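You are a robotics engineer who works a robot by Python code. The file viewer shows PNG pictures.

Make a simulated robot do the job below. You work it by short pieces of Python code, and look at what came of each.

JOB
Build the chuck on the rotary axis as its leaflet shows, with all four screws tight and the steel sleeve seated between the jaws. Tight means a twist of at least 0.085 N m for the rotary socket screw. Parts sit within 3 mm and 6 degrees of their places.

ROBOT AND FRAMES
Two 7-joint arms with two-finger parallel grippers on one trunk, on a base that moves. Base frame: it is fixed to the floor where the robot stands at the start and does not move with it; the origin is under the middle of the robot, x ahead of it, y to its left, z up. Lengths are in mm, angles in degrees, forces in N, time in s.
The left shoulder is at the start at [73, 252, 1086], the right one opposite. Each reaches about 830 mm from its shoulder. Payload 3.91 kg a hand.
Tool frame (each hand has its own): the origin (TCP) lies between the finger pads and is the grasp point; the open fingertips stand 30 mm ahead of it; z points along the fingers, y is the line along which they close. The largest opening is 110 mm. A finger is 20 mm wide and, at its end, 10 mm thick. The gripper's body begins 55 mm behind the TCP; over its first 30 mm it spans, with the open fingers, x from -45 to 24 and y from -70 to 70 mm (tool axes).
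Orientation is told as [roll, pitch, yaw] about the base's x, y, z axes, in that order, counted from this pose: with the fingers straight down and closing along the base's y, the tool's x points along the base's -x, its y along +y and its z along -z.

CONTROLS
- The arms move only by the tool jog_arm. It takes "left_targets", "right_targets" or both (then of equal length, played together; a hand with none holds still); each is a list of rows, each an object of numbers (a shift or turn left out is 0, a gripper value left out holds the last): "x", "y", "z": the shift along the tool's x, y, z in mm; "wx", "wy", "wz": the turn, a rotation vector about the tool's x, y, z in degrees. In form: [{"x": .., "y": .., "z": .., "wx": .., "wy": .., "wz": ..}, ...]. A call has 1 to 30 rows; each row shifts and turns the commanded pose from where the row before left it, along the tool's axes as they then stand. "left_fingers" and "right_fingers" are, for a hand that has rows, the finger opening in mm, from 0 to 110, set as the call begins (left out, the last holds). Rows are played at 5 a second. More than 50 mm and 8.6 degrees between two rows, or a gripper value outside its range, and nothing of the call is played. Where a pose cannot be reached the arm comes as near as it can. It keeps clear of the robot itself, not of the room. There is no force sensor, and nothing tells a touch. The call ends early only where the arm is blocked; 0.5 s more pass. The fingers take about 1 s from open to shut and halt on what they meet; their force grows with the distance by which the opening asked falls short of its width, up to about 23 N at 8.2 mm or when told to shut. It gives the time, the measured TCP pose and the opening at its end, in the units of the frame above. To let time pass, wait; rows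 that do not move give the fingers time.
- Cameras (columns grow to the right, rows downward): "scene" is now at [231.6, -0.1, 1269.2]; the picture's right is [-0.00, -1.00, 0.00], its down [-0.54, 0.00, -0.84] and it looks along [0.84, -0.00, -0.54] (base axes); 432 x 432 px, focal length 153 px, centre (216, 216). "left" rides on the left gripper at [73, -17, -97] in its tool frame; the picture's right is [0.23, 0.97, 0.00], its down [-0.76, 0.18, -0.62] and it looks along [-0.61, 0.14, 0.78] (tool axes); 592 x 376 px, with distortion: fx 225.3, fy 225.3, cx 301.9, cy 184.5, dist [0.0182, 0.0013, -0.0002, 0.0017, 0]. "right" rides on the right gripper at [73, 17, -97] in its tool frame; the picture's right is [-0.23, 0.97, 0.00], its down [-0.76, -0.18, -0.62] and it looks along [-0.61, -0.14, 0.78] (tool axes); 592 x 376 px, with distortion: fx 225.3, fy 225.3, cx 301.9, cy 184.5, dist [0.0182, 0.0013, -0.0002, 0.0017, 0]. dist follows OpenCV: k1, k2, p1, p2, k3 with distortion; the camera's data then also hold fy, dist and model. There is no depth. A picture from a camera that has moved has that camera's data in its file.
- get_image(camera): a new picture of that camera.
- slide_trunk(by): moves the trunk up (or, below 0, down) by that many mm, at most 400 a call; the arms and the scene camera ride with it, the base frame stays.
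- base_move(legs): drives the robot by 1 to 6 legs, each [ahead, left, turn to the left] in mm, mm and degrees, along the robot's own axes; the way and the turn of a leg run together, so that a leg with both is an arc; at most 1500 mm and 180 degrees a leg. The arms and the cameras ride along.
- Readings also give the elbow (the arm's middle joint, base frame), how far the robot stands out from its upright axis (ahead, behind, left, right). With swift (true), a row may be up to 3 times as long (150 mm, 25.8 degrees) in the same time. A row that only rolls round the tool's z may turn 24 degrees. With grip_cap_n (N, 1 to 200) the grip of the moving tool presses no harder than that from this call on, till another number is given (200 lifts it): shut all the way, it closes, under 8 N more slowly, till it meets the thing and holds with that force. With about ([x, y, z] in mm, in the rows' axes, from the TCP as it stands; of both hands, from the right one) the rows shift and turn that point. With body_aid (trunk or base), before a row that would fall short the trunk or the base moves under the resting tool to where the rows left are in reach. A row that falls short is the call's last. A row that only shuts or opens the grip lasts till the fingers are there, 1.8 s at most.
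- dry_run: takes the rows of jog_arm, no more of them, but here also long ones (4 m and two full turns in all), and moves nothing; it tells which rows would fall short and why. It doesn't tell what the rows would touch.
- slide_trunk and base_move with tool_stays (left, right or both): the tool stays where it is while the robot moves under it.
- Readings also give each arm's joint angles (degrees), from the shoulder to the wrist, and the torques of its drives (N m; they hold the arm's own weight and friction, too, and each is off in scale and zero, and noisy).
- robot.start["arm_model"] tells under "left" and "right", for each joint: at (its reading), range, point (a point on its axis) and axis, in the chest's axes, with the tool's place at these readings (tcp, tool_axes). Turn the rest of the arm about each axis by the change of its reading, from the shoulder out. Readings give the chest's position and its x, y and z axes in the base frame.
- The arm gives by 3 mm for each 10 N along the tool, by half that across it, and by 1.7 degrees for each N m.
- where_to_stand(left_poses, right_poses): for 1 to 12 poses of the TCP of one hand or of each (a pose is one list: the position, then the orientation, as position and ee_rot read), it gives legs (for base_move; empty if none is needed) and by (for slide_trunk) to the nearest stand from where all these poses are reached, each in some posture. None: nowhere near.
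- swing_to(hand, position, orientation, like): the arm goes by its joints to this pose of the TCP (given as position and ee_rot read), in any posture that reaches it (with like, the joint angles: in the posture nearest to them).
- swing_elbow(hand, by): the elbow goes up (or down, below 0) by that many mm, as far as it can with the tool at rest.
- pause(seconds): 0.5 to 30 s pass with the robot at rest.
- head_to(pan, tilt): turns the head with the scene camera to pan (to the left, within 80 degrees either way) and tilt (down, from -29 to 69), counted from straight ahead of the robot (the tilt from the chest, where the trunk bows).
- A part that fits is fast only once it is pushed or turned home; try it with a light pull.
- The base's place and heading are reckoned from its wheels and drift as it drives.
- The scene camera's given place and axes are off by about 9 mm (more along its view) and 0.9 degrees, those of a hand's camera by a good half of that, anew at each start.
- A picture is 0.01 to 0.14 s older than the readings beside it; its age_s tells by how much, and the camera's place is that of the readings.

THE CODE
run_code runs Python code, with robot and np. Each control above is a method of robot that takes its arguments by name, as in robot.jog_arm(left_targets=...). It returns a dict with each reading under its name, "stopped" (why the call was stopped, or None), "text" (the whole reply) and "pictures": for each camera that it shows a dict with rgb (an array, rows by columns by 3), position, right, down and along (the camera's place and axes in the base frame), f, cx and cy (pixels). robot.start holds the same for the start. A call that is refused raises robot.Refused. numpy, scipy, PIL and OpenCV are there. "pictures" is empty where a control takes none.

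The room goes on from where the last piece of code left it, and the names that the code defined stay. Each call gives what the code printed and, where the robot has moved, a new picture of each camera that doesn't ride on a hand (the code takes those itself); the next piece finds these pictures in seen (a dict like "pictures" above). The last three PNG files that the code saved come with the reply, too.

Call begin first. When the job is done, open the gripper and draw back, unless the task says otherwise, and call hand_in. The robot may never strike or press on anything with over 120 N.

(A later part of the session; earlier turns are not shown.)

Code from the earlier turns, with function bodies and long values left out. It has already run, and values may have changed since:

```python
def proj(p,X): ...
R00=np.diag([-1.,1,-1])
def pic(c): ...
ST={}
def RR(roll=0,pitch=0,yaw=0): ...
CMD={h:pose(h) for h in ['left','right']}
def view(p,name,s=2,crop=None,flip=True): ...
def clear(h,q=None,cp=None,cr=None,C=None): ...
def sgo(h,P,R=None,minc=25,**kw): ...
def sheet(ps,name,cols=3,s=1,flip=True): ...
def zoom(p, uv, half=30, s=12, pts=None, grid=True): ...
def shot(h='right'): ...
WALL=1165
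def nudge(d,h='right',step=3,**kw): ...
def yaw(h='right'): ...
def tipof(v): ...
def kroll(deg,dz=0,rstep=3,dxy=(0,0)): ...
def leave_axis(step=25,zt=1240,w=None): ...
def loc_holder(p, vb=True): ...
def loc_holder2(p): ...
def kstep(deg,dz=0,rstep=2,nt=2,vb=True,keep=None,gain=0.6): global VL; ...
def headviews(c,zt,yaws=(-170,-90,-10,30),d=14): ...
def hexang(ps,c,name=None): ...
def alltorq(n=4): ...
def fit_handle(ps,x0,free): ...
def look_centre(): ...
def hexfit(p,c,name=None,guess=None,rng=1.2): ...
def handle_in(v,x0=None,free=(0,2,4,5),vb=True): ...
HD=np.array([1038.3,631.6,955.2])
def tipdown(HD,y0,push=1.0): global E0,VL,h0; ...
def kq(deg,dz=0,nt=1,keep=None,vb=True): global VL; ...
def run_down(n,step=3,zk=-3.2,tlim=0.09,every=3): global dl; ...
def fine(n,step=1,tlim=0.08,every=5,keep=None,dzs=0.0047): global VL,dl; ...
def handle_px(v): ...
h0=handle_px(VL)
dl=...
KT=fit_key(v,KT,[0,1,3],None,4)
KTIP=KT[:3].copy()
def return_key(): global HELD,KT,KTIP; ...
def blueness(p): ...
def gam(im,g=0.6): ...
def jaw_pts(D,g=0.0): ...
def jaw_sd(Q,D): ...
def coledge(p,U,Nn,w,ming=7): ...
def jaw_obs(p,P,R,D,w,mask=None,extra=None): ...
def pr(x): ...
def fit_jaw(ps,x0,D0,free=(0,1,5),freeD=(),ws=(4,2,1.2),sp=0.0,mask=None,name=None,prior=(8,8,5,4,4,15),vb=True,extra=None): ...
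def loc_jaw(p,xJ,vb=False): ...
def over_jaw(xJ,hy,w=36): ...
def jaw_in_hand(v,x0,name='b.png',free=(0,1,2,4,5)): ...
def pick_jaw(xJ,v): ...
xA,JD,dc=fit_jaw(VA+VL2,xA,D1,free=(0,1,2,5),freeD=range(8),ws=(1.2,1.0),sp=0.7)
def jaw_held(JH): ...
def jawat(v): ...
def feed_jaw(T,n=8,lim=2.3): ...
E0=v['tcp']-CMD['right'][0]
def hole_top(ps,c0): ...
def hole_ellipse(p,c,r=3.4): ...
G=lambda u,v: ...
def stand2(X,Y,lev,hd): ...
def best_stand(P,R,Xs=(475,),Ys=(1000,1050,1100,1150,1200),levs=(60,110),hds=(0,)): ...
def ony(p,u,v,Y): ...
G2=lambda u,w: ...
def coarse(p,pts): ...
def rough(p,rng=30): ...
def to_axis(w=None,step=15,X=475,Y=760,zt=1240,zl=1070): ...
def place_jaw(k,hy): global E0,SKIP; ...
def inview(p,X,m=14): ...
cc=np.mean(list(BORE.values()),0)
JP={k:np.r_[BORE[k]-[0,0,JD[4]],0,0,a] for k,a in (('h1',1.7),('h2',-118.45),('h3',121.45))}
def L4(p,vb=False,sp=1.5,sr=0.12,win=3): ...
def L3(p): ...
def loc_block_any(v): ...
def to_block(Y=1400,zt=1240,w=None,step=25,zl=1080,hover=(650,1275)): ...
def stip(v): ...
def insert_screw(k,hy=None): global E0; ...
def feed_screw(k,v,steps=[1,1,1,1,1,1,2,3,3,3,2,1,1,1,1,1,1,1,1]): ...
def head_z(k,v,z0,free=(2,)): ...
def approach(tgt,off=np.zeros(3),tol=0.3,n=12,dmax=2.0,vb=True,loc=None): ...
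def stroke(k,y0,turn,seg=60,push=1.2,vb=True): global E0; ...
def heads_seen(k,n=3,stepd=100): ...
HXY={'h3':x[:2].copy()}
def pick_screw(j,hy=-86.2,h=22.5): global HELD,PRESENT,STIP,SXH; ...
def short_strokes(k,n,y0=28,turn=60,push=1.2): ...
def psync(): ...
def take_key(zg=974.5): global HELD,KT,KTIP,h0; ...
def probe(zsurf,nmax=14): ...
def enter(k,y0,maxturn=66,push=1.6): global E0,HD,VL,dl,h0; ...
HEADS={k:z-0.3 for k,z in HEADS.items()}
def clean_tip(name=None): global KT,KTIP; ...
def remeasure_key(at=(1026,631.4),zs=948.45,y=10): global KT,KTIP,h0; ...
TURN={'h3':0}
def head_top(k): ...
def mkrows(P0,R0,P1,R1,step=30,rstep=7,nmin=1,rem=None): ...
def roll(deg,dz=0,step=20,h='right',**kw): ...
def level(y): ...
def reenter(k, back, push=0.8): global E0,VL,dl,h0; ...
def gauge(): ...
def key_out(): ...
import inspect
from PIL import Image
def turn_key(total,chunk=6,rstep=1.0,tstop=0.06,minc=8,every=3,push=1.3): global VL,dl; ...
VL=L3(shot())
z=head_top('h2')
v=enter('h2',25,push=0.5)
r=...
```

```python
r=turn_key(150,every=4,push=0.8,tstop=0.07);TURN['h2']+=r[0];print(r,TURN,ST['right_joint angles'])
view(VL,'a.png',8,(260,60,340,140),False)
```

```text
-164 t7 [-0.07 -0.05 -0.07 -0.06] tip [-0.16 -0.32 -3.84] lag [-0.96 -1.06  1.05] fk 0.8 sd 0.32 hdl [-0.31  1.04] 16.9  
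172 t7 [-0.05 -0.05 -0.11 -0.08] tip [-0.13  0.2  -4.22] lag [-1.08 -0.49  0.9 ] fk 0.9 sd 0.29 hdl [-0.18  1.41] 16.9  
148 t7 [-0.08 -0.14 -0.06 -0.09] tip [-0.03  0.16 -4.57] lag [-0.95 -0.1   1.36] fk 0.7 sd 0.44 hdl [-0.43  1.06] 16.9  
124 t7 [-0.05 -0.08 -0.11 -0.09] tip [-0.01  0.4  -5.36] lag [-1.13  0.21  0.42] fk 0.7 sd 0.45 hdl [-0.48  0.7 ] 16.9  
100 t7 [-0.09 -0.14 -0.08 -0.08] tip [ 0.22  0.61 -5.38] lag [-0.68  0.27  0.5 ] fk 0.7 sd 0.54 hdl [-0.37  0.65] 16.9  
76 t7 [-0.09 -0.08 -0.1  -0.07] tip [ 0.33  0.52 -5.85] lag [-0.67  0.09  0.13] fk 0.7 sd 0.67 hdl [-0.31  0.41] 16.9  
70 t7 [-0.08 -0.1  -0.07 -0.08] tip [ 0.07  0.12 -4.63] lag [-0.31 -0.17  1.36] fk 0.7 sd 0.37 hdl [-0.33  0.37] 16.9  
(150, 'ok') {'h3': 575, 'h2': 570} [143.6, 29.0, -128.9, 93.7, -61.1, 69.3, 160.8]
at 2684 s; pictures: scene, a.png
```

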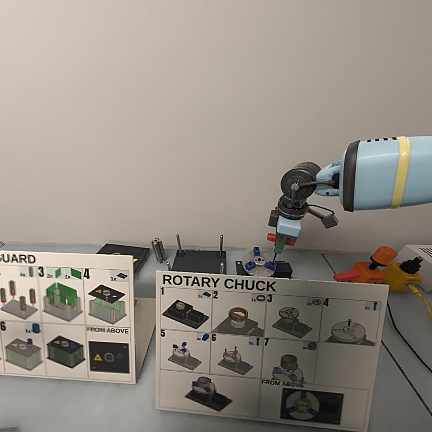

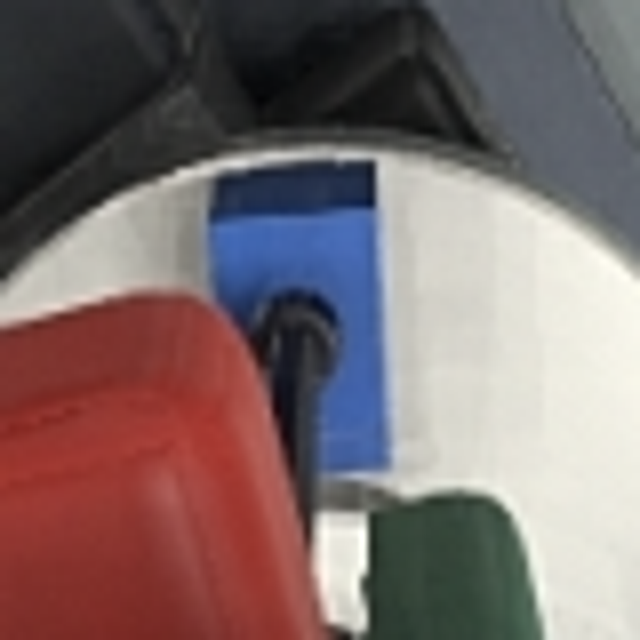

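```python
key_out();print(yaw(),ST['right_joint angles']);remeasure_key();print(KT);z=head_top('h2');print(z,HEADS)
```

```text
9.899999999999912 [155.5, 19.3, -146.2, 93.2, -42.7, 60.1, -149.7]
[1053.63 1052.5  1052.52 1051.5  1050.13 1050.06 1048.96 1048.92 1048.9  1048.83]
key [  -0.13   -0.12 -100.45    0.      0.      2.38] n 20 mad px 0.1
[  -0.13   -0.12 -100.45    0.      0.      2.38]
[1066.31 1064.96 1065.53 1064.03 1062.83 1063.25 1062.73 1062.68 1062.75]
h2 head top 962.2820886064965
962.2820886064965 {'h3': np.float64(962.1649936356534), 'h2': 963.15, 'h1': np.float64(963.3904054066321)}
at 2718 s; pictures: scene, b.png
```

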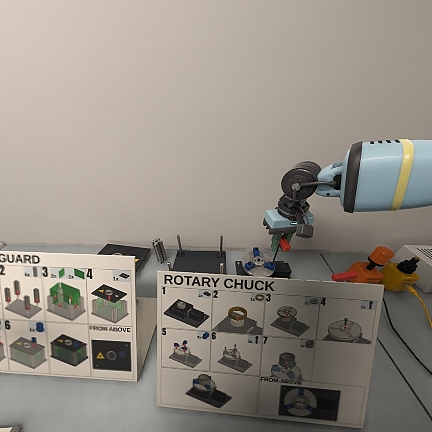

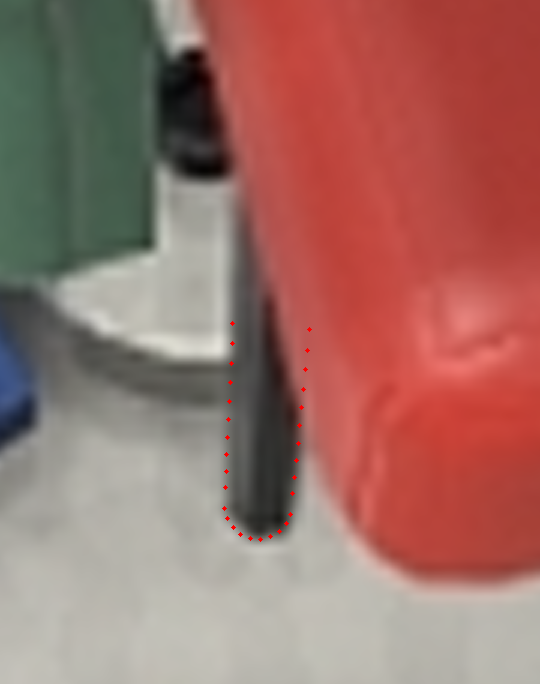

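```python
exec('''def enter(k,y0,maxturn=66,push=1.6):
    global E0,VL,h0,dl,HD
    HD=np.r_[HXY[k],HEADS[k]];R2=RR(0,0,y0);P=CMD['right'][0]
    if P[2]+KTIP[2]<HD[2]+4: nudge([0,0,HD[2]+6-P[2]-KTIP[2]],step=2)
    sgo('right',HD+[0,0,7]-R2@R00@KTIP,R2,step=10,quiet=True,minc=8);psync()
    v=approach(HD+[0,0,2],KTIP,tol=0.3,n=8,vb=False);psync();v=L3(shot());E0=v['tcp']-CMD['right'][0];VL=v;h0=handle_px(v);dl=np.zeros(3)
    v,t,d=kq(0,HD[2]-0.7-tipof(v)[2],keep=HD,vb=False);v,t,d=kq(0,-2.6,keep=HD);turned=0;log=[];TL=[-0.09,-0.09]
    while tipof(v)[2]>HD[2]-2.2 and turned<maxturn:
        v,t,d=kq(3,keep=HD,vb=False);turned+=3;log.append('%.1f/%.2f'%(tipof(v)[2]-HD[2],t[0]));TL.append(t[0])
        if np.mean(TL[-2:])>0.0: break
    print(' '.join(log))
    if tipof(v)[2]>HD[2]-2.2 and np.mean(TL[-2:])<=0: print('NOT IN',tipof(v)-HD);return None
    v,t,d=kq(0,-(0.6+push),vb=False);print('in at yaw %.0f'%yaw(),'tip',tipof(v)-HD,'lag',v['tcp']-CMD['right'][0]-E0);return v
''')
HEADS['h2']=962.3
v=enter('h2',25,push=0.6)
if v is not None:
    r=turn_key(150,every=3,push=0.9,tstop=0.07);TURN['h2']+=r[0];print(r,TURN,ST['right_joint angles'])
    view(VL,'a.png',8,(260,60,340,140),False)
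```

```text
25.0 tip [ 0.45  0.02 -1.6 ] grip 16.9 q7 -151.3 t7 [-0.04] hdl [0.01 0.01]
-2.1/-0.11 -2.3/-0.11
in at yaw 19 tip [ 0.25 -0.04 -3.03] lag [ 0.24 -0.04  1.47]
1 t7 [-0.07 -0.08 -0.09] tip [-0.74 -0.15 -3.88] lag [-0.4  -0.22  0.6 ] fk 1.9 sd 0.26 hdl [-0.13 -0.21] 16.9  
-17 t7 [-0.05 -0.06 -0.07] tip [-0.59  0.03 -3.9 ] lag [-0.53  0.03  0.94] fk 0.9 sd 0.25 hdl [-0.17 -0.13] 16.9  
-35 t7 [-0.08 -0.05 -0.03] tip [-0.22  0.24 -4.31] lag [-0.88 -0.12  0.81] fk 0.9 sd 0.37 hdl [-0.62 -0.1 ] 16.9  
-53 t7 [-0.01 -0.04 -0.03] tip [ 0.31  0.34 -4.  ] lag [-0.47  0.07  1.19] fk 1.0 sd 0.46 hdl [-0.78 -0.01] 16.9  
-71 t7 [-0.06 -0.04 -0.01] tip [ 0.68  0.17 -4.72] lag [0.61 0.02 0.55] fk 1.1 sd 0.46 hdl [-0.86  0.11] 16.9  
-86 t7 [-0.01  0.    0.01] tip [ 0.49  0.18 -3.66] lag [0.7  0.24 1.67] fk 1.1 sd 0.46 hdl [-0.94  0.23] 16.9  
-98 t7 [-0.03 -0.05 -0.01] tip [-0.   -0.03 -4.07] lag [-0.57  0.04  1.2 ] fk 1.7 sd 0.41 hdl [-0.97  0.48] 16.9  
-110 t7 [ 0.05 -0.06  0.02] tip [ 0.05 -0.24 -3.77] lag [-0.66 -0.59  1.24] fk 1.4 sd 0.41 hdl [-1.05  0.49] 16.9  
-122 t7 [0.04 0.03 0.03] tip [-0.35 -0.14 -5.06] lag [ 0.19  0.28 -0.14] fk 1.3 sd 0.47 hdl [-0.86  0.67] 16.9  
-131 t7 [0.04 0.01 0.02] tip [ 0.31 -0.3  -4.  ] lag [-0.01 -0.35  0.94] fk 1.3 sd 0.35 hdl [-0.79  0.74] 16.9  
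(150, 'ok') {'h3': 575, 'h2': 720} [142.4, 30.2, -126.3, 93.8, -63.1, 71.2, 3.0]
at 2765 s; pictures: scene, a.png
```

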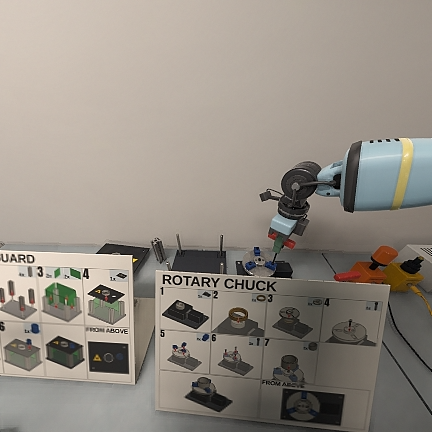

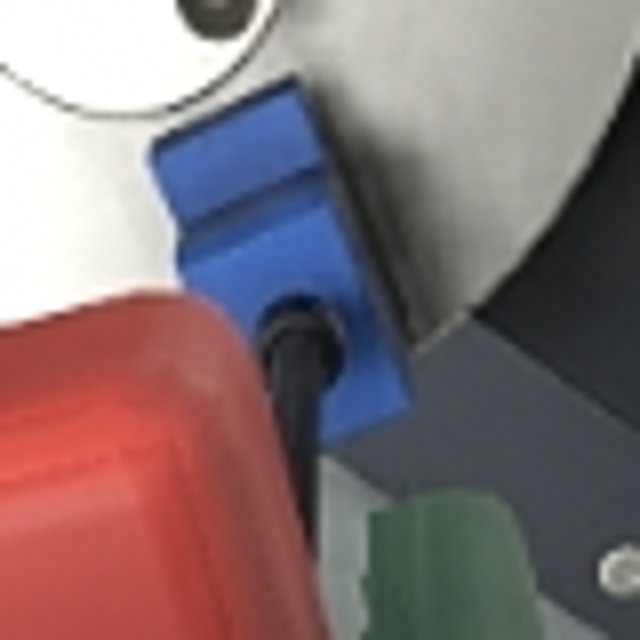

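```python
r=turn_key(90,every=3,push=1.0,tstop=0.07);TURN['h2']+=r[0];print(r,TURN,ST['right_joint angles'])
view(VL,'a.png',8,(260,60,340,140),False)
if r[1]=='torque': gauge()
```

```text
-143 t7 [ 0.   -0.01  0.  ] tip [ 0.5  -0.5  -3.52] lag [ 0.23 -1.18  1.16] fk 1.1 sd 0.28 hdl [-0.66  0.78] 16.9  
-152 t7 [0.03 0.06 0.07] tip [ 0.14 -0.4  -3.6 ] lag [-0.18 -1.06  0.99] fk 0.9 sd 0.28 hdl [-0.55  0.82] 16.9  
-155 t7 [0.06 0.07 0.09] tip [ 0.15 -0.27 -3.75] lag [ 0.06 -1.13  0.86] fk 0.9 sd 0.27 hdl [-0.55  0.82] 16.9  
(24, 'torque') {'h3': 575, 'h2': 744} [142.4, 30.4, -125.8, 94.3, -63.8, 71.5, 27.5]
loaded [0.09 0.03 0.06 0.02] unloaded -0.101 twist 0.161
at 2780 s; pictures: scene, a.png
```

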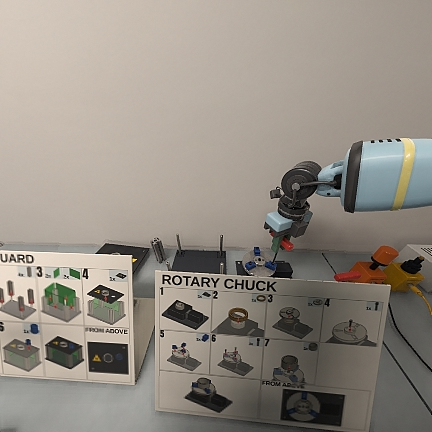

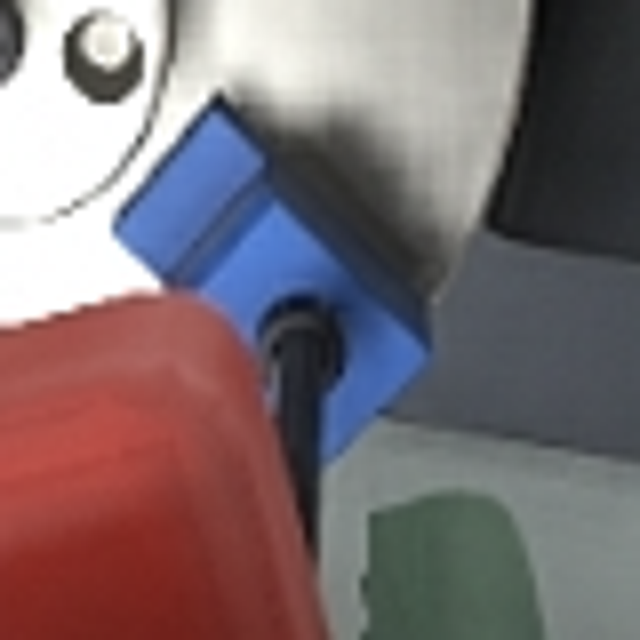

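```python
r=turn_key(12,chunk=3,every=2,push=1.0,tstop=0.1);TURN['h2']+=r[0];print(r,TURN);gauge()
key_out();print(yaw(),ST['right_joint angles']);remeasure_key();print(KT);z=head_top('h2');HEADS['h2']=z;print(z,HEADS)
```

```text
-161 t7 [0.08 0.06] tip [ 0.09 -0.43 -3.7 ] lag [-0.15 -1.72  1.  ] fk 1.0 sd 0.28 hdl [-0.39  0.9 ] 16.9  
-167 t7 [0.06 0.09] tip [-0.   -0.34 -3.58] lag [ 0.12 -1.83  1.03] fk 0.9 sd 0.28 hdl [-0.38  1.04] 16.9  
(12, 'ok') {'h3': 575, 'h2': 756}
loaded [0.09 0.06 0.05 0.02] unloaded -0.084 twist 0.159
10.09999999999995 [155.9, 19.3, -145.9, 93.5, -43.0, 60.2, -149.0]
[1052.45 1052.19 1051.05 1050.83 1049.59 1049.63 1048.94 1048.91 1048.91]
key [  -0.02    0.26 -100.46    0.      0.      2.38] n 20 mad px 0.07
[  -0.02    0.26 -100.46    0.      0.      2.38]
[1065.79 1065.8  1064.15 1063.17 1062.94 1062.38 1062.34 1062.36 1062.35]
h2 head top 961.8840490201089
961.8840490201089 {'h3': np.float64(962.1649936356534), 'h2': np.float64(961.8840490201089), 'h1': np.float64(963.3904054066321)}
at 2822 s; pictures: scene, b.png
```

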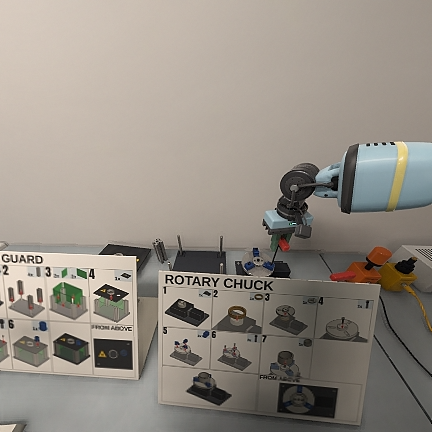

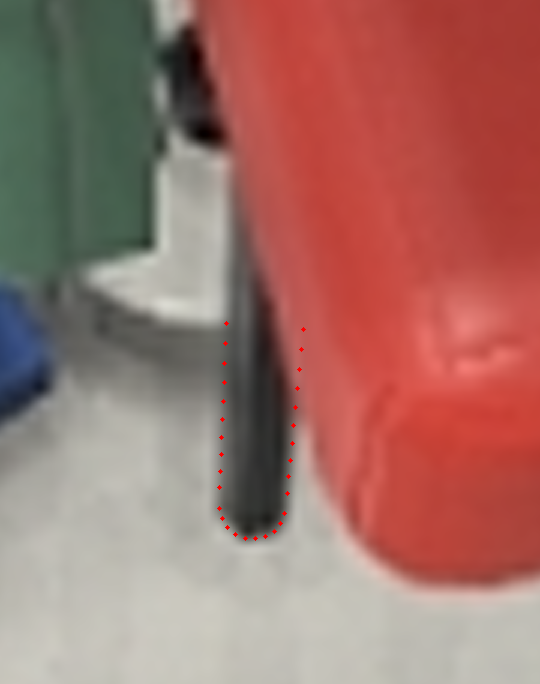

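```python
print(WALL)
nudge([0,0,10],step=5);sgo('right',CMD['right'][0],RR(0,0,0),step=8,quiet=True,minc=8)
P=CMD['right'][0];sgo('right',[1070,632.6,P[2]],step=8,quiet=True,minc=8);psync()
z=head_top('h1');HEADS['h1']=z;print(clear('right'),ST['right_joint angles'])
q=np.array(ST['right_joint angles'])
for d in (-40,-35,-30,-25,25,30,35,40):
    q2=q.copy();q2[6]+=d;print(-d,clear('right',q2)[:2])
```

```text
1165
[1067.25 1066.38 1066.24 1064.84 1064.82 1064.45 1064.46 1064.38]
h1 head top 963.9936396461205
[(39, 'wrist', 'wall'), (42, 'body', 'wall'), (42, 'neck', 'wall'), (43, 'fore2', 'wall')] [133.7, 18.7, -124.1, 72.7, -59.4, 74.8, -135.6]
40 [(13, 'body', 'wall'), (18, 'body', 'wall')]
35 [(15, 'body', 'wall'), (20, 'body', 'wall')]
30 [(18, 'body', 'wall'), (23, 'body', 'wall')]
25 [(21, 'body', 'wall'), (26, 'body', 'wall')]
-25 [(21, 'body', 'wall'), (26, 'body', 'wall')]
-30 [(18, 'body', 'wall'), (23, 'body', 'wall')]
-35 [(15, 'body', 'wall'), (20, 'body', 'wall')]
-40 [(13, 'body', 'wall'), (18, 'body', 'wall')]
at 2834 s; pictures: scene
```

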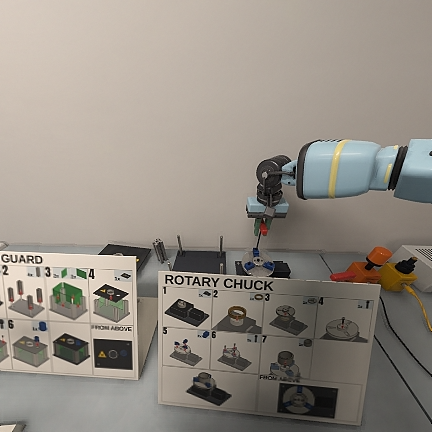

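```python
s=shot();v=L3(s);print(v['tcp'],v['sd'])
Image.fromarray(s['rgb']).resize((1184,752),Image.LANCZOS).save('a.png')
p=pic('scene');Image.fromarray(p['rgb']).crop((220,140,340,290)).resize((720,900),Image.LANCZOS).save('b.png')
```

```text
[1076.49  632.72 1069.04] [0.24 0.19 0.23 0.06 0.09 0.05]
at 2834 s; pictures: a.png, b.png
```

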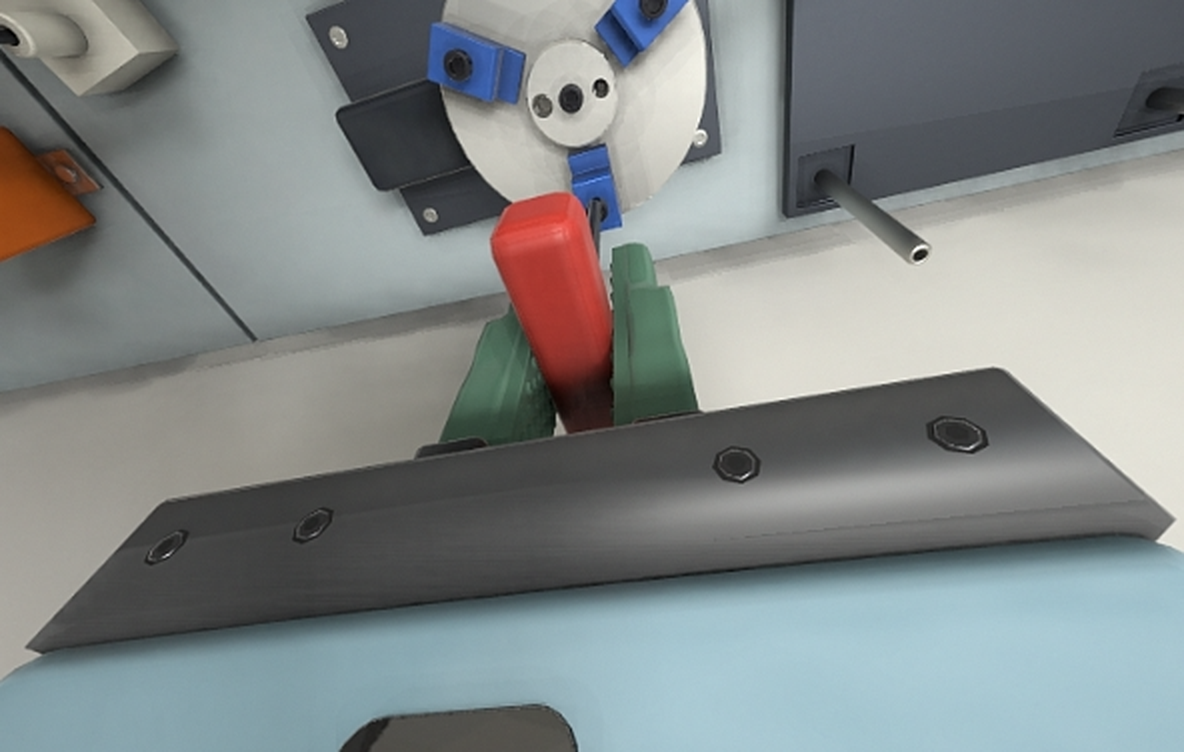

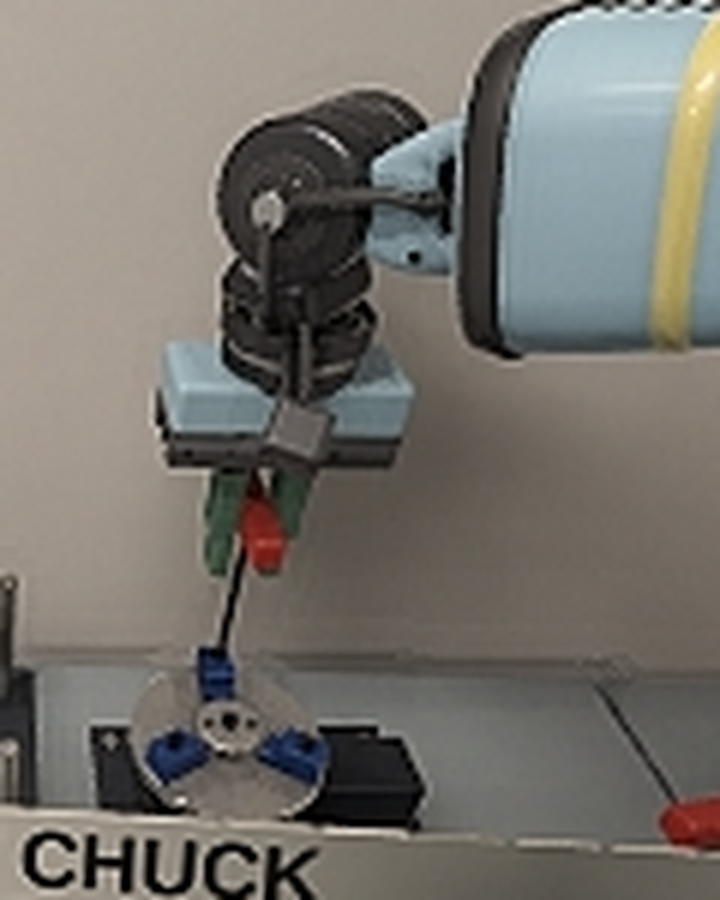

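```python
TURN['h1']=0
exec('''def stroke(tstop=0.07,every=5,push=0.6):
    v=enter('h1',33,maxturn=63,push=push)
    if v is None: r=(0,'notin')
    else: r=turn_key(yaw()+32,every=every,push=0.9,tstop=tstop,minc=6)
    if r[1]=='ok':
        TURN['h1']+=60;HEADS['h1']-=0.165;kroll(-4,0,1);nudge([0,0,5],step=1);nudge([0,0,4],step=2);psync()
    print(r,TURN['h1'],'head %.2f'%HEADS['h1'],ST['right_grip_width'],handle_px(VL));return r
''')
HEADS['h1']=963.95
r=stroke()
if r[1]=='ok': r=stroke()
view(VL,'a.png',8,(260,60,340,140),False)
```

```text
33.0 tip [-0.14 -0.31 -1.47] grip 16.9 q7 -167.9 t7 [-0.09] hdl [-0.01 -0.02]
-1.5/-0.08 -1.4/-0.11 -1.1/-0.07 -1.0/-0.10 -1.0/-0.12 -1.0/-0.06 -1.2/-0.07 -1.3/-0.11 -1.2/-0.11 -3.1/-0.08
in at yaw 3 tip [ 0.19  0.1  -3.02] lag [ 0.17 -0.07  1.48]
-27 t7 [-0.11 -0.08 -0.12 -0.1  -0.08] tip [ 0.44 -0.08 -3.63] lag [ 0.7  -0.35  0.8 ] fk -0.1 sd 0.26 hdl [-1.09 -0.14] 16.9 (15, 'body', 'wall') 
-32 t7 [-0.08 -0.12 -0.1  -0.08 -0.08] tip [ 0.56 -0.03 -3.6 ] lag [ 1.07 -0.84  0.89] fk 0.1 sd 0.29 hdl [-1.35 -0.14] 16.9 (13, 'body', 'wall') 
(np.float64(35.0), 'ok') 60 head 963.79 16.9 [274.24 131.7   31.22]
33.0 tip [-0.25  0.04 -2.89] grip 16.9 q7 -166.9 t7 [-0.1] hdl [-0.01 -0.03]

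in at yaw 33 tip [-0.32 -0.   -3.82] lag [-0.28 -0.06  0.68]
3 t7 [-0.07 -0.08 -0.09 -0.08 -0.08] tip [ 0.08 -0.03 -3.35] lag [0.22 0.43 1.13] fk 0.5 sd 0.25 hdl [-0.17 -0.06] 16.9  
-27 t7 [-0.11 -0.1  -0.1  -0.11 -0.12] tip [ 0.34 -0.01 -3.59] lag [0.48 0.19 0.91] fk 0.4 sd 0.27 hdl [-1.07 -0.13] 16.9 (16, 'body', 'wall') 
-32 t7 [-0.1  -0.1  -0.11 -0.12 -0.06] tip [ 0.35 -0.03 -3.6 ] lag [0.54 0.03 0.91] fk 0.4 sd 0.28 hdl [-1.35 -0.11] 16.9 (12, 'body', 'wall') 
(np.float64(65.0), 'ok') 120 head 963.62 16.9 [274.26 131.69  31.26]
at 2883 s; pictures: scene, a.png
```

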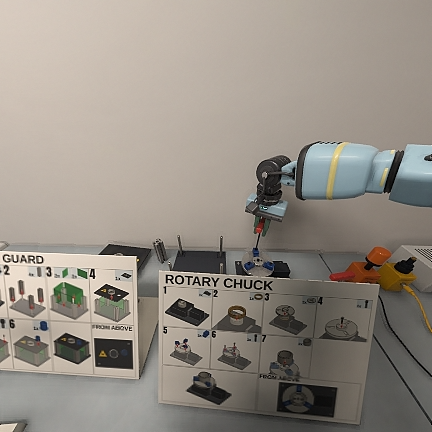

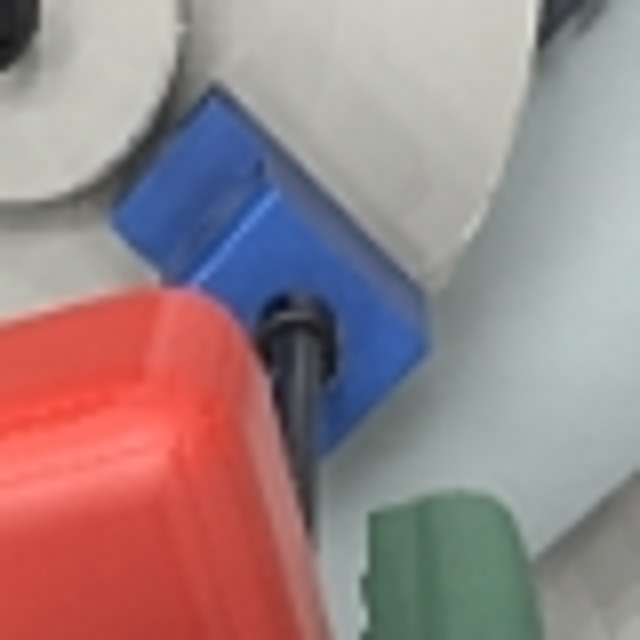

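```python
TURN['h1']=90;HEADS['h1']=963.72
for i in range(4):
    r=stroke()
    if r[1]!='ok': break
view(VL,'a.png',8,(260,60,340,140),False)
```

```text
33.0 tip [-0.31 -0.11 -3.03] grip 16.9 q7 -166.5 t7 [-0.1] hdl [-0.01  0.  ]

in at yaw 33 tip [-0.33 -0.07 -3.97] lag [-0.3  -0.03  0.53]
3 t7 [-0.08 -0.05 -0.1  -0.05 -0.07] tip [-0.04  0.11 -3.44] lag [-0.08 -0.1   0.95] fk 0.2 sd 0.25 hdl [-0.24 -0.02] 16.9  
-27 t7 [-0.09 -0.08 -0.08 -0.12 -0.09] tip [ 0.36  0.09 -3.44] lag [ 0.38 -0.05  1.06] fk -0.3 sd 0.27 hdl [-1.06 -0.14] 16.9 (16, 'body', 'wall') 
-32 t7 [-0.08 -0.08 -0.12 -0.09 -0.07] tip [ 0.43 -0.   -3.59] lag [0.53 0.05 0.87] fk -0.4 sd 0.28 hdl [-1.36 -0.13] 16.9 (13, 'body', 'wall') 
(np.float64(65.0), 'ok') 150 head 963.56 16.9 [274.28 131.67  31.28]
33.0 tip [-0.27 -0.16 -2.85] grip 16.9 q7 -167.0 t7 [-0.11] hdl [ 0.   -0.04]

in at yaw 33 tip [-0.32 -0.13 -3.94] lag [-0.32 -0.1   0.56]
3 t7 [-0.09 -0.09 -0.09 -0.09 -0.09] tip [-0.03  0.03 -3.61] lag [-0.48  0.13  0.89] fk 0.4 sd 0.25 hdl [-0.2  -0.05] 16.9  
-27 t7 [-0.1  -0.08 -0.12 -0.08 -0.06] tip [ 0.26 -0.19 -3.53] lag [ 0.05 -0.24  0.96] fk 0.4 sd 0.26 hdl [-1.03 -0.15] 16.9 (16, 'body', 'wall') 
-32 t7 [-0.08 -0.12 -0.08 -0.06 -0.07] tip [ 0.26 -0.2  -3.49] lag [ 0.29 -0.42  1.  ] fk 0.5 sd 0.28 hdl [-1.35 -0.14] 16.9 (12, 'body', 'wall') 
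(np.float64(65.0), 'ok') 210 head 963.39 16.9 [274.29 131.66  31.26]
33.0 tip [-0.36 -0.08 -3.45] grip 16.9 q7 -166.7 t7 [-0.11] hdl [-0.03 -0.06]

in at yaw 33 tip [-0.36 -0.04 -3.91] lag [-0.71 -0.12  0.6 ]
3 t7 [-0.11 -0.07 -0.09 -0.04 -0.11] tip [-0.1   0.08 -3.58] lag [-0.69 -0.25  0.9 ] fk 1.0 sd 0.25 hdl [-0.23 -0.01] 16.9  
-27 t7 [-0.1  -0.1  -0.08 -0.06 -0.07] tip [ 0.19 -0.16 -3.65] lag [-0.15 -0.46  0.9 ] fk 0.9 sd 0.25 hdl [-1.1  -0.12] 16.9 (14, 'body', 'wall') 
-32 t7 [-0.1  -0.08 -0.06 -0.07 -0.12] tip [ 0.41 -0.1  -3.77] lag [ 0.48 -0.22  0.8 ] fk 1.0 sd 0.27 hdl [-1.38 -0.11] 16.9 (11, 'body', 'wall') 
(np.float64(65.0), 'ok') 270 head 963.23 16.9 [274.29 131.67  31.3 ]
33.0 tip [-0.03  0.5  -1.18] grip 16.9 q7 -166.3 t7 [-0.07] hdl [ 0.01 -0.01]
-2.7/-0.10
in at yaw 30 tip [-0.33 -0.12 -2.61] lag [-0.2   0.06  1.89]
0 t7 [-0.06 -0.09 -0.08 -0.06 -0.11] tip [-0.04  0.03 -3.32] lag [0.21 0.23 0.82] fk 1.0 sd 0.24 hdl [-0.23 -0.02] 16.9  
-30 t7 [-0.06 -0.13 -0.09 -0.07 -0.08] tip [ 0.19 -0.08 -3.38] lag [0.55 0.02 0.87] fk 0.9 sd 0.27 hdl [-1.25 -0.09] 16.9 (13, 'body', 'wall') 
-32 t7 [-0.13 -0.09 -0.07 -0.08 -0.07] tip [ 0.24 -0.09 -3.46] lag [ 0.81 -0.23  0.8 ] fk 0.9 sd 0.27 hdl [-1.34 -0.1 ] 16.9 (12, 'body', 'wall') 
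(np.float64(62.0), 'ok') 330 head 963.06 16.9 [274.27 131.66  31.28]
at 2984 s; pictures: scene, a.png
```

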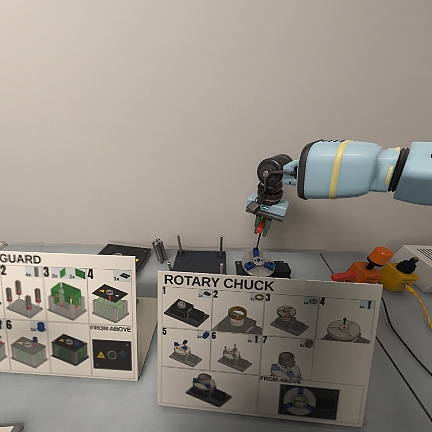

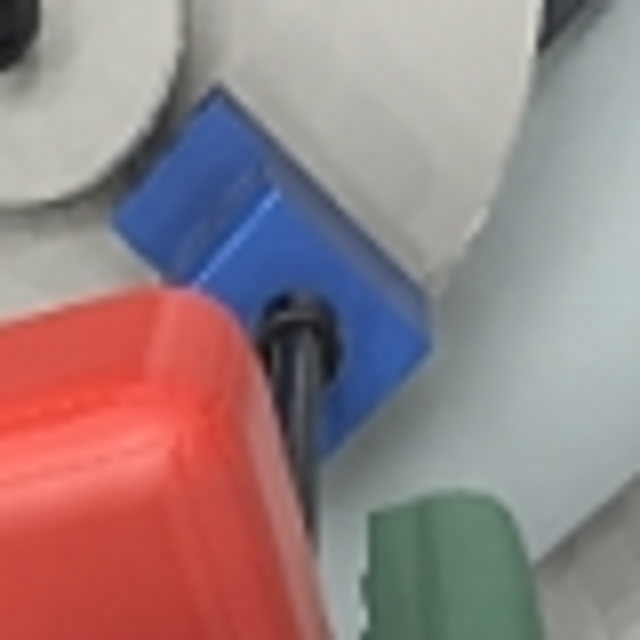

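```python
for i in range(4):
    r=stroke()
    if r[1]!='ok': break
view(VL,'a.png',8,(260,60,340,140),False)
```

```text
33.0 tip [-0.3  -0.23 -3.83] grip 16.9 q7 -166.6 t7 [-0.13] hdl [-0.02 -0.04]

in at yaw 33 tip [-0.34 -0.19 -3.9 ] lag [-0.21 -0.26  0.6 ]
3 t7 [-0.07 -0.07 -0.07 -0.1  -0.04] tip [-0.07  0.08 -3.51] lag [ 0.12 -0.23  0.98] fk 0.7 sd 0.25 hdl [-0.21 -0.01] 16.9  
-27 t7 [-0.1  -0.06 -0.09 -0.11 -0.08] tip [ 0.36  0.35 -3.6 ] lag [-0.05  0.14  0.93] fk 0.7 sd 0.25 hdl [-1.07 -0.13] 16.9 (17, 'body', 'wall') 
-32 t7 [-0.06 -0.09 -0.11 -0.08 -0.06] tip [ 0.33  0.34 -3.61] lag [0.52 0.6  0.94] fk 0.7 sd 0.29 hdl [-1.32 -0.13] 16.9 (13, 'body', 'wall') 
(np.float64(65.0), 'ok') 390 head 962.90 16.9 [274.29 131.67  31.22]
33.0 tip [-0.49 -0.04 -2.64] grip 16.9 q7 -166.5 t7 [-0.12] hdl [0.03 0.02]

in at yaw 33 tip [-0.38 -0.11 -3.72] lag [0.08 0.01 0.79]
3 t7 [-0.09 -0.1  -0.07 -0.1  -0.14] tip [ 0.15  0.37 -3.13] lag [0.62 0.55 1.18] fk 2.0 sd 0.25 hdl [-0.4   0.06] 16.9  
-27 t7 [-0.09 -0.03 -0.08 -0.11 -0.07] tip [ 0.67  0.17 -3.22] lag [1.63 0.3  0.91] fk 2.5 sd 0.26 hdl [-1.29 -0.02] 16.9 (14, 'body', 'wall') 
-32 t7 [-0.03 -0.08 -0.11 -0.07 -0.11] tip [ 0.71  0.1  -3.11] lag [1.9  0.38 1.03] fk 2.6 sd 0.30 hdl [-1.59 -0.  ] 16.9 (11, 'body', 'wall') 
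(np.float64(65.0), 'ok') 450 head 962.73 16.9 [274.04 131.74  31.31]
33.0 tip [-0.38  0.26 -3.86] grip 16.9 q7 -166.7 t7 [-0.13] hdl [-0.01 -0.02]

in at yaw 33 tip [-0.38  0.25 -3.86] lag [-0.25  0.4   0.64]
3 t7 [-0.06 -0.08 -0.04 -0.08 -0.1 ] tip [-0.03  0.24 -3.41] lag [-0.28  0.25  1.09] fk 1.0 sd 0.25 hdl [-0.2  -0.05] 16.9  
-27 t7 [-0.14 -0.11 -0.05 -0.03 -0.08] tip [ 0.42 -0.02 -3.6 ] lag [0.31 0.23 0.82] fk 0.8 sd 0.26 hdl [-1.   -0.17] 16.9 (16, 'body', 'wall') 
-32 t7 [-0.11 -0.05 -0.03 -0.08 -0.12] tip [ 0.5  -0.09 -3.55] lag [0.82 0.14 0.92] fk 0.9 sd 0.28 hdl [-1.3  -0.16] 16.9 (12, 'body', 'wall') 
(np.float64(65.0), 'ok') 510 head 962.57 16.9 [274.02 131.76  31.32]
33.0 tip [-0.25  0.28 -3.34] grip 16.9 q7 -166.1 t7 [-0.06] hdl [-0.01 -0.01]

in at yaw 33 tip [-0.25  0.29 -3.64] lag [-0.2   0.69  0.86]
3 t7 [-0.08 -0.08 -0.07 -0.06 -0.1 ] tip [ 0.03  0.3  -3.39] lag [-0.17  1.09  1.05] fk 1.1 sd 0.24 hdl [-0.18 -0.07] 16.9  
-27 t7 [-0.06 -0.09 -0.09 -0.06 -0.16] tip [ 0.34  0.1  -3.59] lag [0.21 1.12 0.96] fk 1.2 sd 0.26 hdl [-0.98 -0.15] 16.9 (16, 'body', 'wall') 
-32 t7 [-0.09 -0.09 -0.06 -0.16 -0.05] tip [ 0.29 -0.01 -3.7 ] lag [0.27 1.05 0.85] fk 1.2 sd 0.27 hdl [-1.32 -0.12] 16.9 (13, 'body', 'wall') 
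(np.float64(65.0), 'ok') 570 head 962.40 16.9 [274.   131.75  31.25]
at 3089 s; pictures: scene, a.png
```

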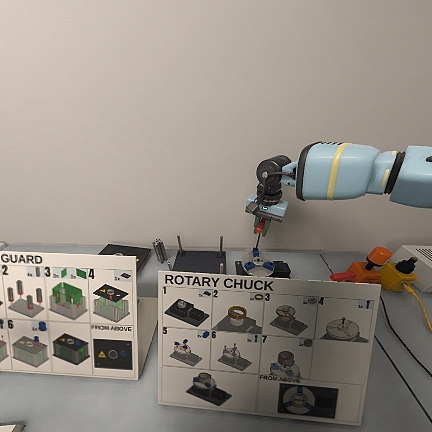

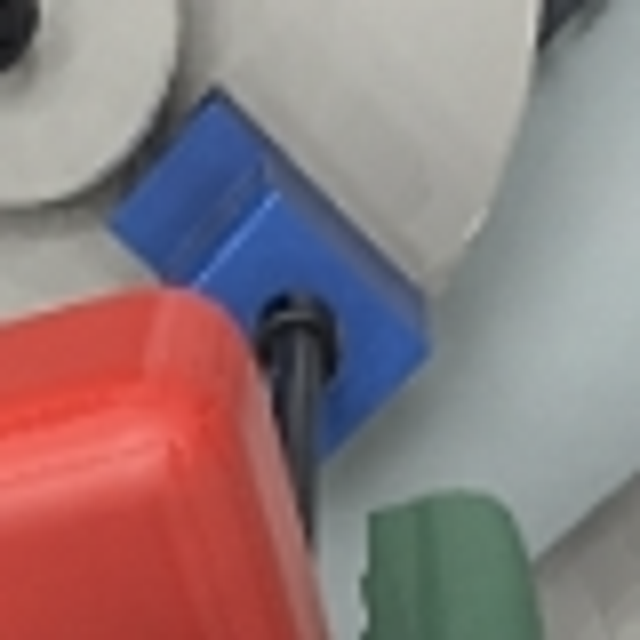

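```python
for i in range(3):
    r=stroke()
    if r[1]!='ok': break
view(VL,'a.png',8,(260,60,340,140),False)
```

```text
33.0 tip [-0.41  0.12 -2.96] grip 16.9 q7 -166.2 t7 [-0.07] hdl [ 0.02 -0.07]

in at yaw 33 tip [-0.48  0.1  -3.77] lag [-0.1   0.22  0.73]
3 t7 [-0.09 -0.07 -0.07 -0.07 -0.06] tip [ 0.09  0.44 -3.55] lag [0.84 0.6  0.91] fk 2.6 sd 0.24 hdl [-0.23 -0.06] 16.9  
-27 t7 [-0.15 -0.1  -0.08 -0.06 -0.06] tip [ 0.68  0.21 -3.49] lag [1.36 1.06 0.86] fk 1.5 sd 0.26 hdl [-1.   -0.17] 16.9 (15, 'body', 'wall') 
-32 t7 [-0.1  -0.08 -0.06 -0.06 -0.08] tip [ 0.61  0.01 -3.43] lag [1.36 0.68 0.95] fk 1.4 sd 0.28 hdl [-1.36 -0.18] 16.9 (11, 'body', 'wall') 
(np.float64(65.0), 'ok') 630 head 962.24 16.9 [273.93 131.74  31.25]
33.0 tip [-0.34  0.26 -2.31] grip 16.9 q7 -166.3 t7 [-0.07] hdl [-0.02 -0.01]

in at yaw 33 tip [-0.36  0.22 -3.66] lag [-0.24  0.05  0.84]
3 t7 [-0.08 -0.07 -0.1  -0.02 -0.02] tip [ 0.07 -0.41 -3.28] lag [ 0.23 -0.2   1.08] fk 1.8 sd 0.24 hdl [-0.05 -0.18] 16.9  
-27 t7 [-0.05 -0.05 -0.03 -0.03  0.02] tip [ 0.35 -0.31 -3.35] lag [ 0.83 -0.75  0.94] fk 1.7 sd 0.26 hdl [-0.88 -0.29] 16.9 (15, 'body', 'wall') 
-32 t7 [-0.03 -0.03  0.02 -0.04 -0.06] tip [ 0.33 -0.36 -3.37] lag [ 1.17 -0.88  0.9 ] fk 1.7 sd 0.27 hdl [-1.15 -0.25] 16.9 (12, 'body', 'wall') 
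(np.float64(65.0), 'ok') 690 head 962.07 16.9 [274.13 131.68  31.36]
33.0 tip [-0.13 -0.26 -2.91] grip 16.9 q7 -166.1 t7 [-0.08] hdl [ 0.01 -0.03]

in at yaw 33 tip [-0.22 -0.31 -3.62] lag [-0.3  -0.7   0.88]
9 t7 [ 0.02  0.   -0.03 -0.03  0.  ] tip [-0.04 -0.31 -3.32] lag [-0.22 -1.14  0.91] fk 1.5 sd 0.26 hdl [-0.14  0.01] 16.9  
-12 t7 [-0.02  0.02  0.02  0.    0.05] tip [ 0.12  0.03 -3.26] lag [ 0.55 -0.94  1.05] fk 0.5 sd 0.21 hdl [-0.57 -0.03] 16.9  
-27 t7 [0.05 0.04 0.03 0.05 0.01] tip [ 0.21  0.05 -3.31] lag [ 0.81 -1.21  0.91] fk 0.5 sd 0.25 hdl [-1.14 -0.08] 16.9 (15, 'body', 'wall') 
-32 t7 [0.03 0.05 0.01 0.06 0.08] tip [ 0.34 -0.08 -3.38] lag [ 0.69 -1.4   0.85] fk 0.5 sd 0.27 hdl [-1.45 -0.07] 16.9 (13, 'body', 'wall') 
(np.float64(65.0), 'ok') 750 head 961.91 16.9 [274.09 131.71  31.21]
at 3172 s; pictures: scene, a.png
```

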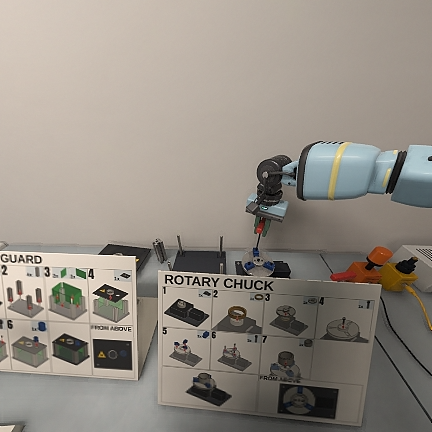

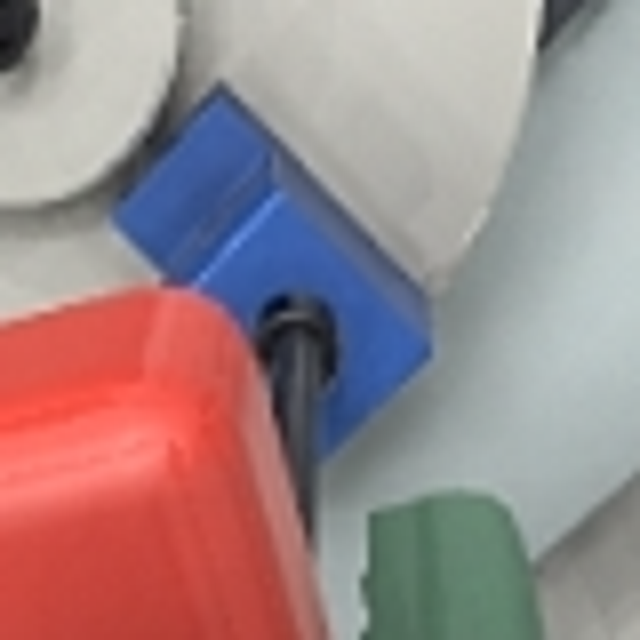

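```python
HEADS['h1']=962.0
r=stroke(tstop=0.075,every=3)
view(VL,'a.png',8,(260,60,340,140),False)
if r[1]=='torque': gauge()
```

```text
33.0 tip [-0.39 -0.35 -3.57] grip 16.9 q7 -166.3 t7 [-0.12] hdl [-0.02 -0.08]

in at yaw 33 tip [-0.45 -0.33 -3.49] lag [-0.22 -0.    1.01]
21 t7 [0.03 0.07 0.07] tip [ 0.06 -0.6  -3.11] lag [-0.14 -0.81  1.21] fk 1.9 sd 0.25 hdl [-0.29  0.1 ] 16.9 (17, 'body', 'wall') 
18 t7 [0.07 0.07 0.09] tip [ 0.28 -0.68 -3.  ] lag [ 0.51 -0.7   1.2 ] fk 0.3 sd 0.27 hdl [-0.42  0.1 ] 17.2 (19, 'body', 'wall') 
(15, 'torque') 750 head 962.00 17.2 [275.14 131.89  31.99]
loaded [0.09 0.07 0.05 0.07] unloaded -0.084 twist 0.164
at 3191 s; pictures: scene, a.png
```

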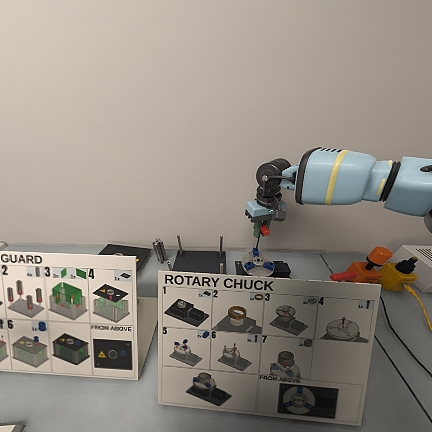

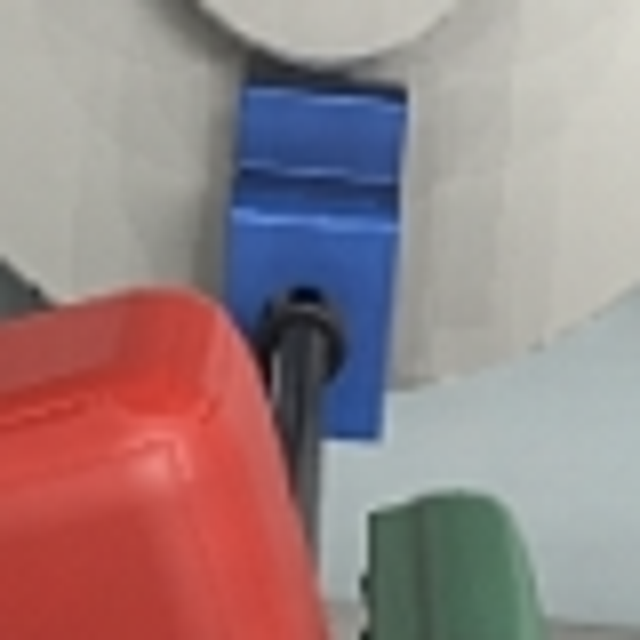

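```python
key_out();print(yaw());P=CMD['right'][0];sgo('right',[1040,632,P[2]],RR(0,0,10),step=8,quiet=True,minc=8);psync()
remeasure_key();print(KT);sgo('right',[1070,632.6,CMD['right'][0][2]],RR(0,0,0),step=8,quiet=True,minc=8);psync();z=head_top('h1');HEADS['h1']=z;print(HEADS)
print(JP,JD)
```

```text
21.5
[1054.74 1052.98 1051.7  1050.42 1050.3  1049.06 1048.99 1049.   1048.91 1048.94 1048.91 1048.98]
key [  -0.87   -0.58 -100.49    0.      0.      2.38] n 18 mad px 0.13
[  -0.87   -0.58 -100.49    0.      0.      2.38]
[1066.28 1064.68 1064.76 1063.47 1062.67 1062.63 1062.63 1062.46 1062.48]
h1 head top 961.9863486082493
{'h3': np.float64(962.1649936356534), 'h2': np.float64(961.8840490201089), 'h1': np.float64(961.9863486082493)}
{'h1': array([1080.8 ,  632.8 ,  937.57,    0.  ,    0.  ,    1.7 ]), 'h2': array([1017.6 ,  594.05,  937.57,    0.  ,    0.  , -118.45]), 'h3': array([1015.58,  668.03,  937.47,    0.  ,    0.  ,  121.45])} [ 11.76 -12.77 -20.58   8.76  18.53   7.68   1.59   3.38]
at 3220 s; pictures: scene, b.png
```

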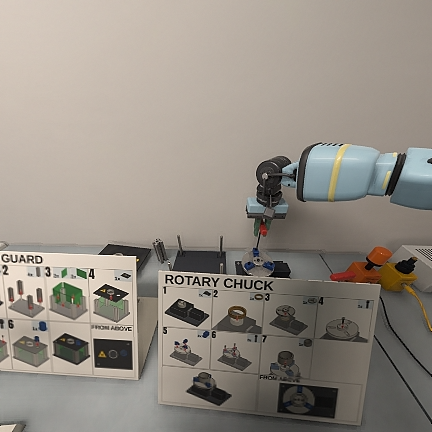

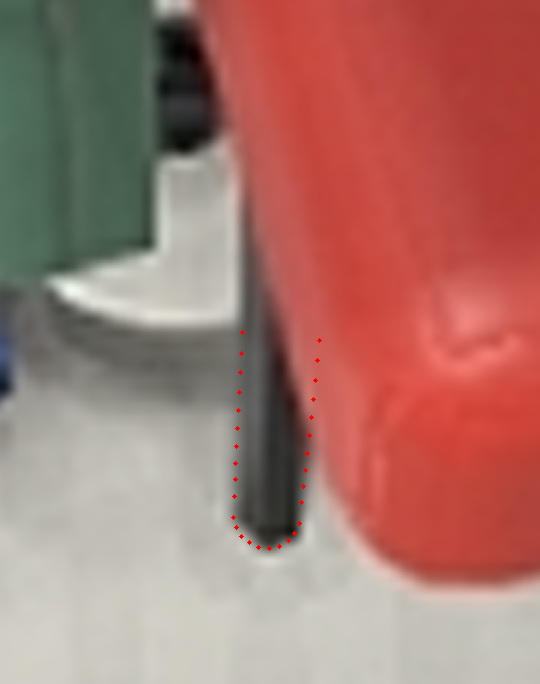

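```python
nudge([0,0,10],step=5);Vs=[]
for P,y in (([1075,650,1085],0),([1060,615,1082],-15),([1060,660,1082],15)):
    sgo('right',P,RR(0,0,y),step=8,quiet=True,minc=10);Vs.append(L3(shot()))
JP2={}
for k in JP:
    JP2[k]=fit_jaw(Vs,JP[k],JD,free=(0,1,5),ws=(2,1.5,1.2))[0];print(k,JP2[k]-JP[k])
sheet([gam(zoom(p,proj(p,np.r_[cc[:2],945])[0],85,4,grid=False)) for p in Vs],'a.png',3)
```

```text
jaw [1080.62  632.4   937.57    0.      0.      0.15]  n [51, 87, 28] mad px 0.21 sd [0.05 0.06 0.25]
h1 [-0.18 -0.4   0.    0.    0.   -1.55]
jaw [1017.59  594.22  937.57    0.      0.   -121.13]  n [75, 82, 83] mad px 0.27 sd [0.03 0.04 0.2 ]
h2 [-0.01  0.17  0.    0.    0.   -2.68]
jaw [1016.02  667.95  937.47    0.      0.    119.97]  n [33, 34, 62] mad px 0.25 sd [0.05 0.05 0.27]
h3 [ 0.44 -0.08  0.    0.    0.   -1.48]
at 3224 s; pictures: scene
```

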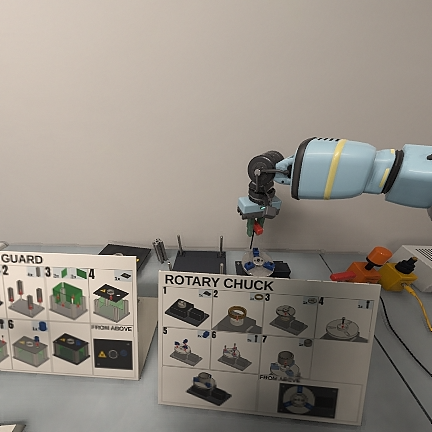

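```python
JP0=dict(JP);JP.update(JP2)
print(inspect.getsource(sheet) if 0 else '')
sheet([gam(zoom(p,proj(p,np.r_[cc[:2],945])[0],80,3,grid=False)) for p in Vs],'c.png',3);print(Image.open('c.png').size,Image.open('a.png').size)
```

```text
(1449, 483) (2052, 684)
at 3224 s; pictures: c.png
```

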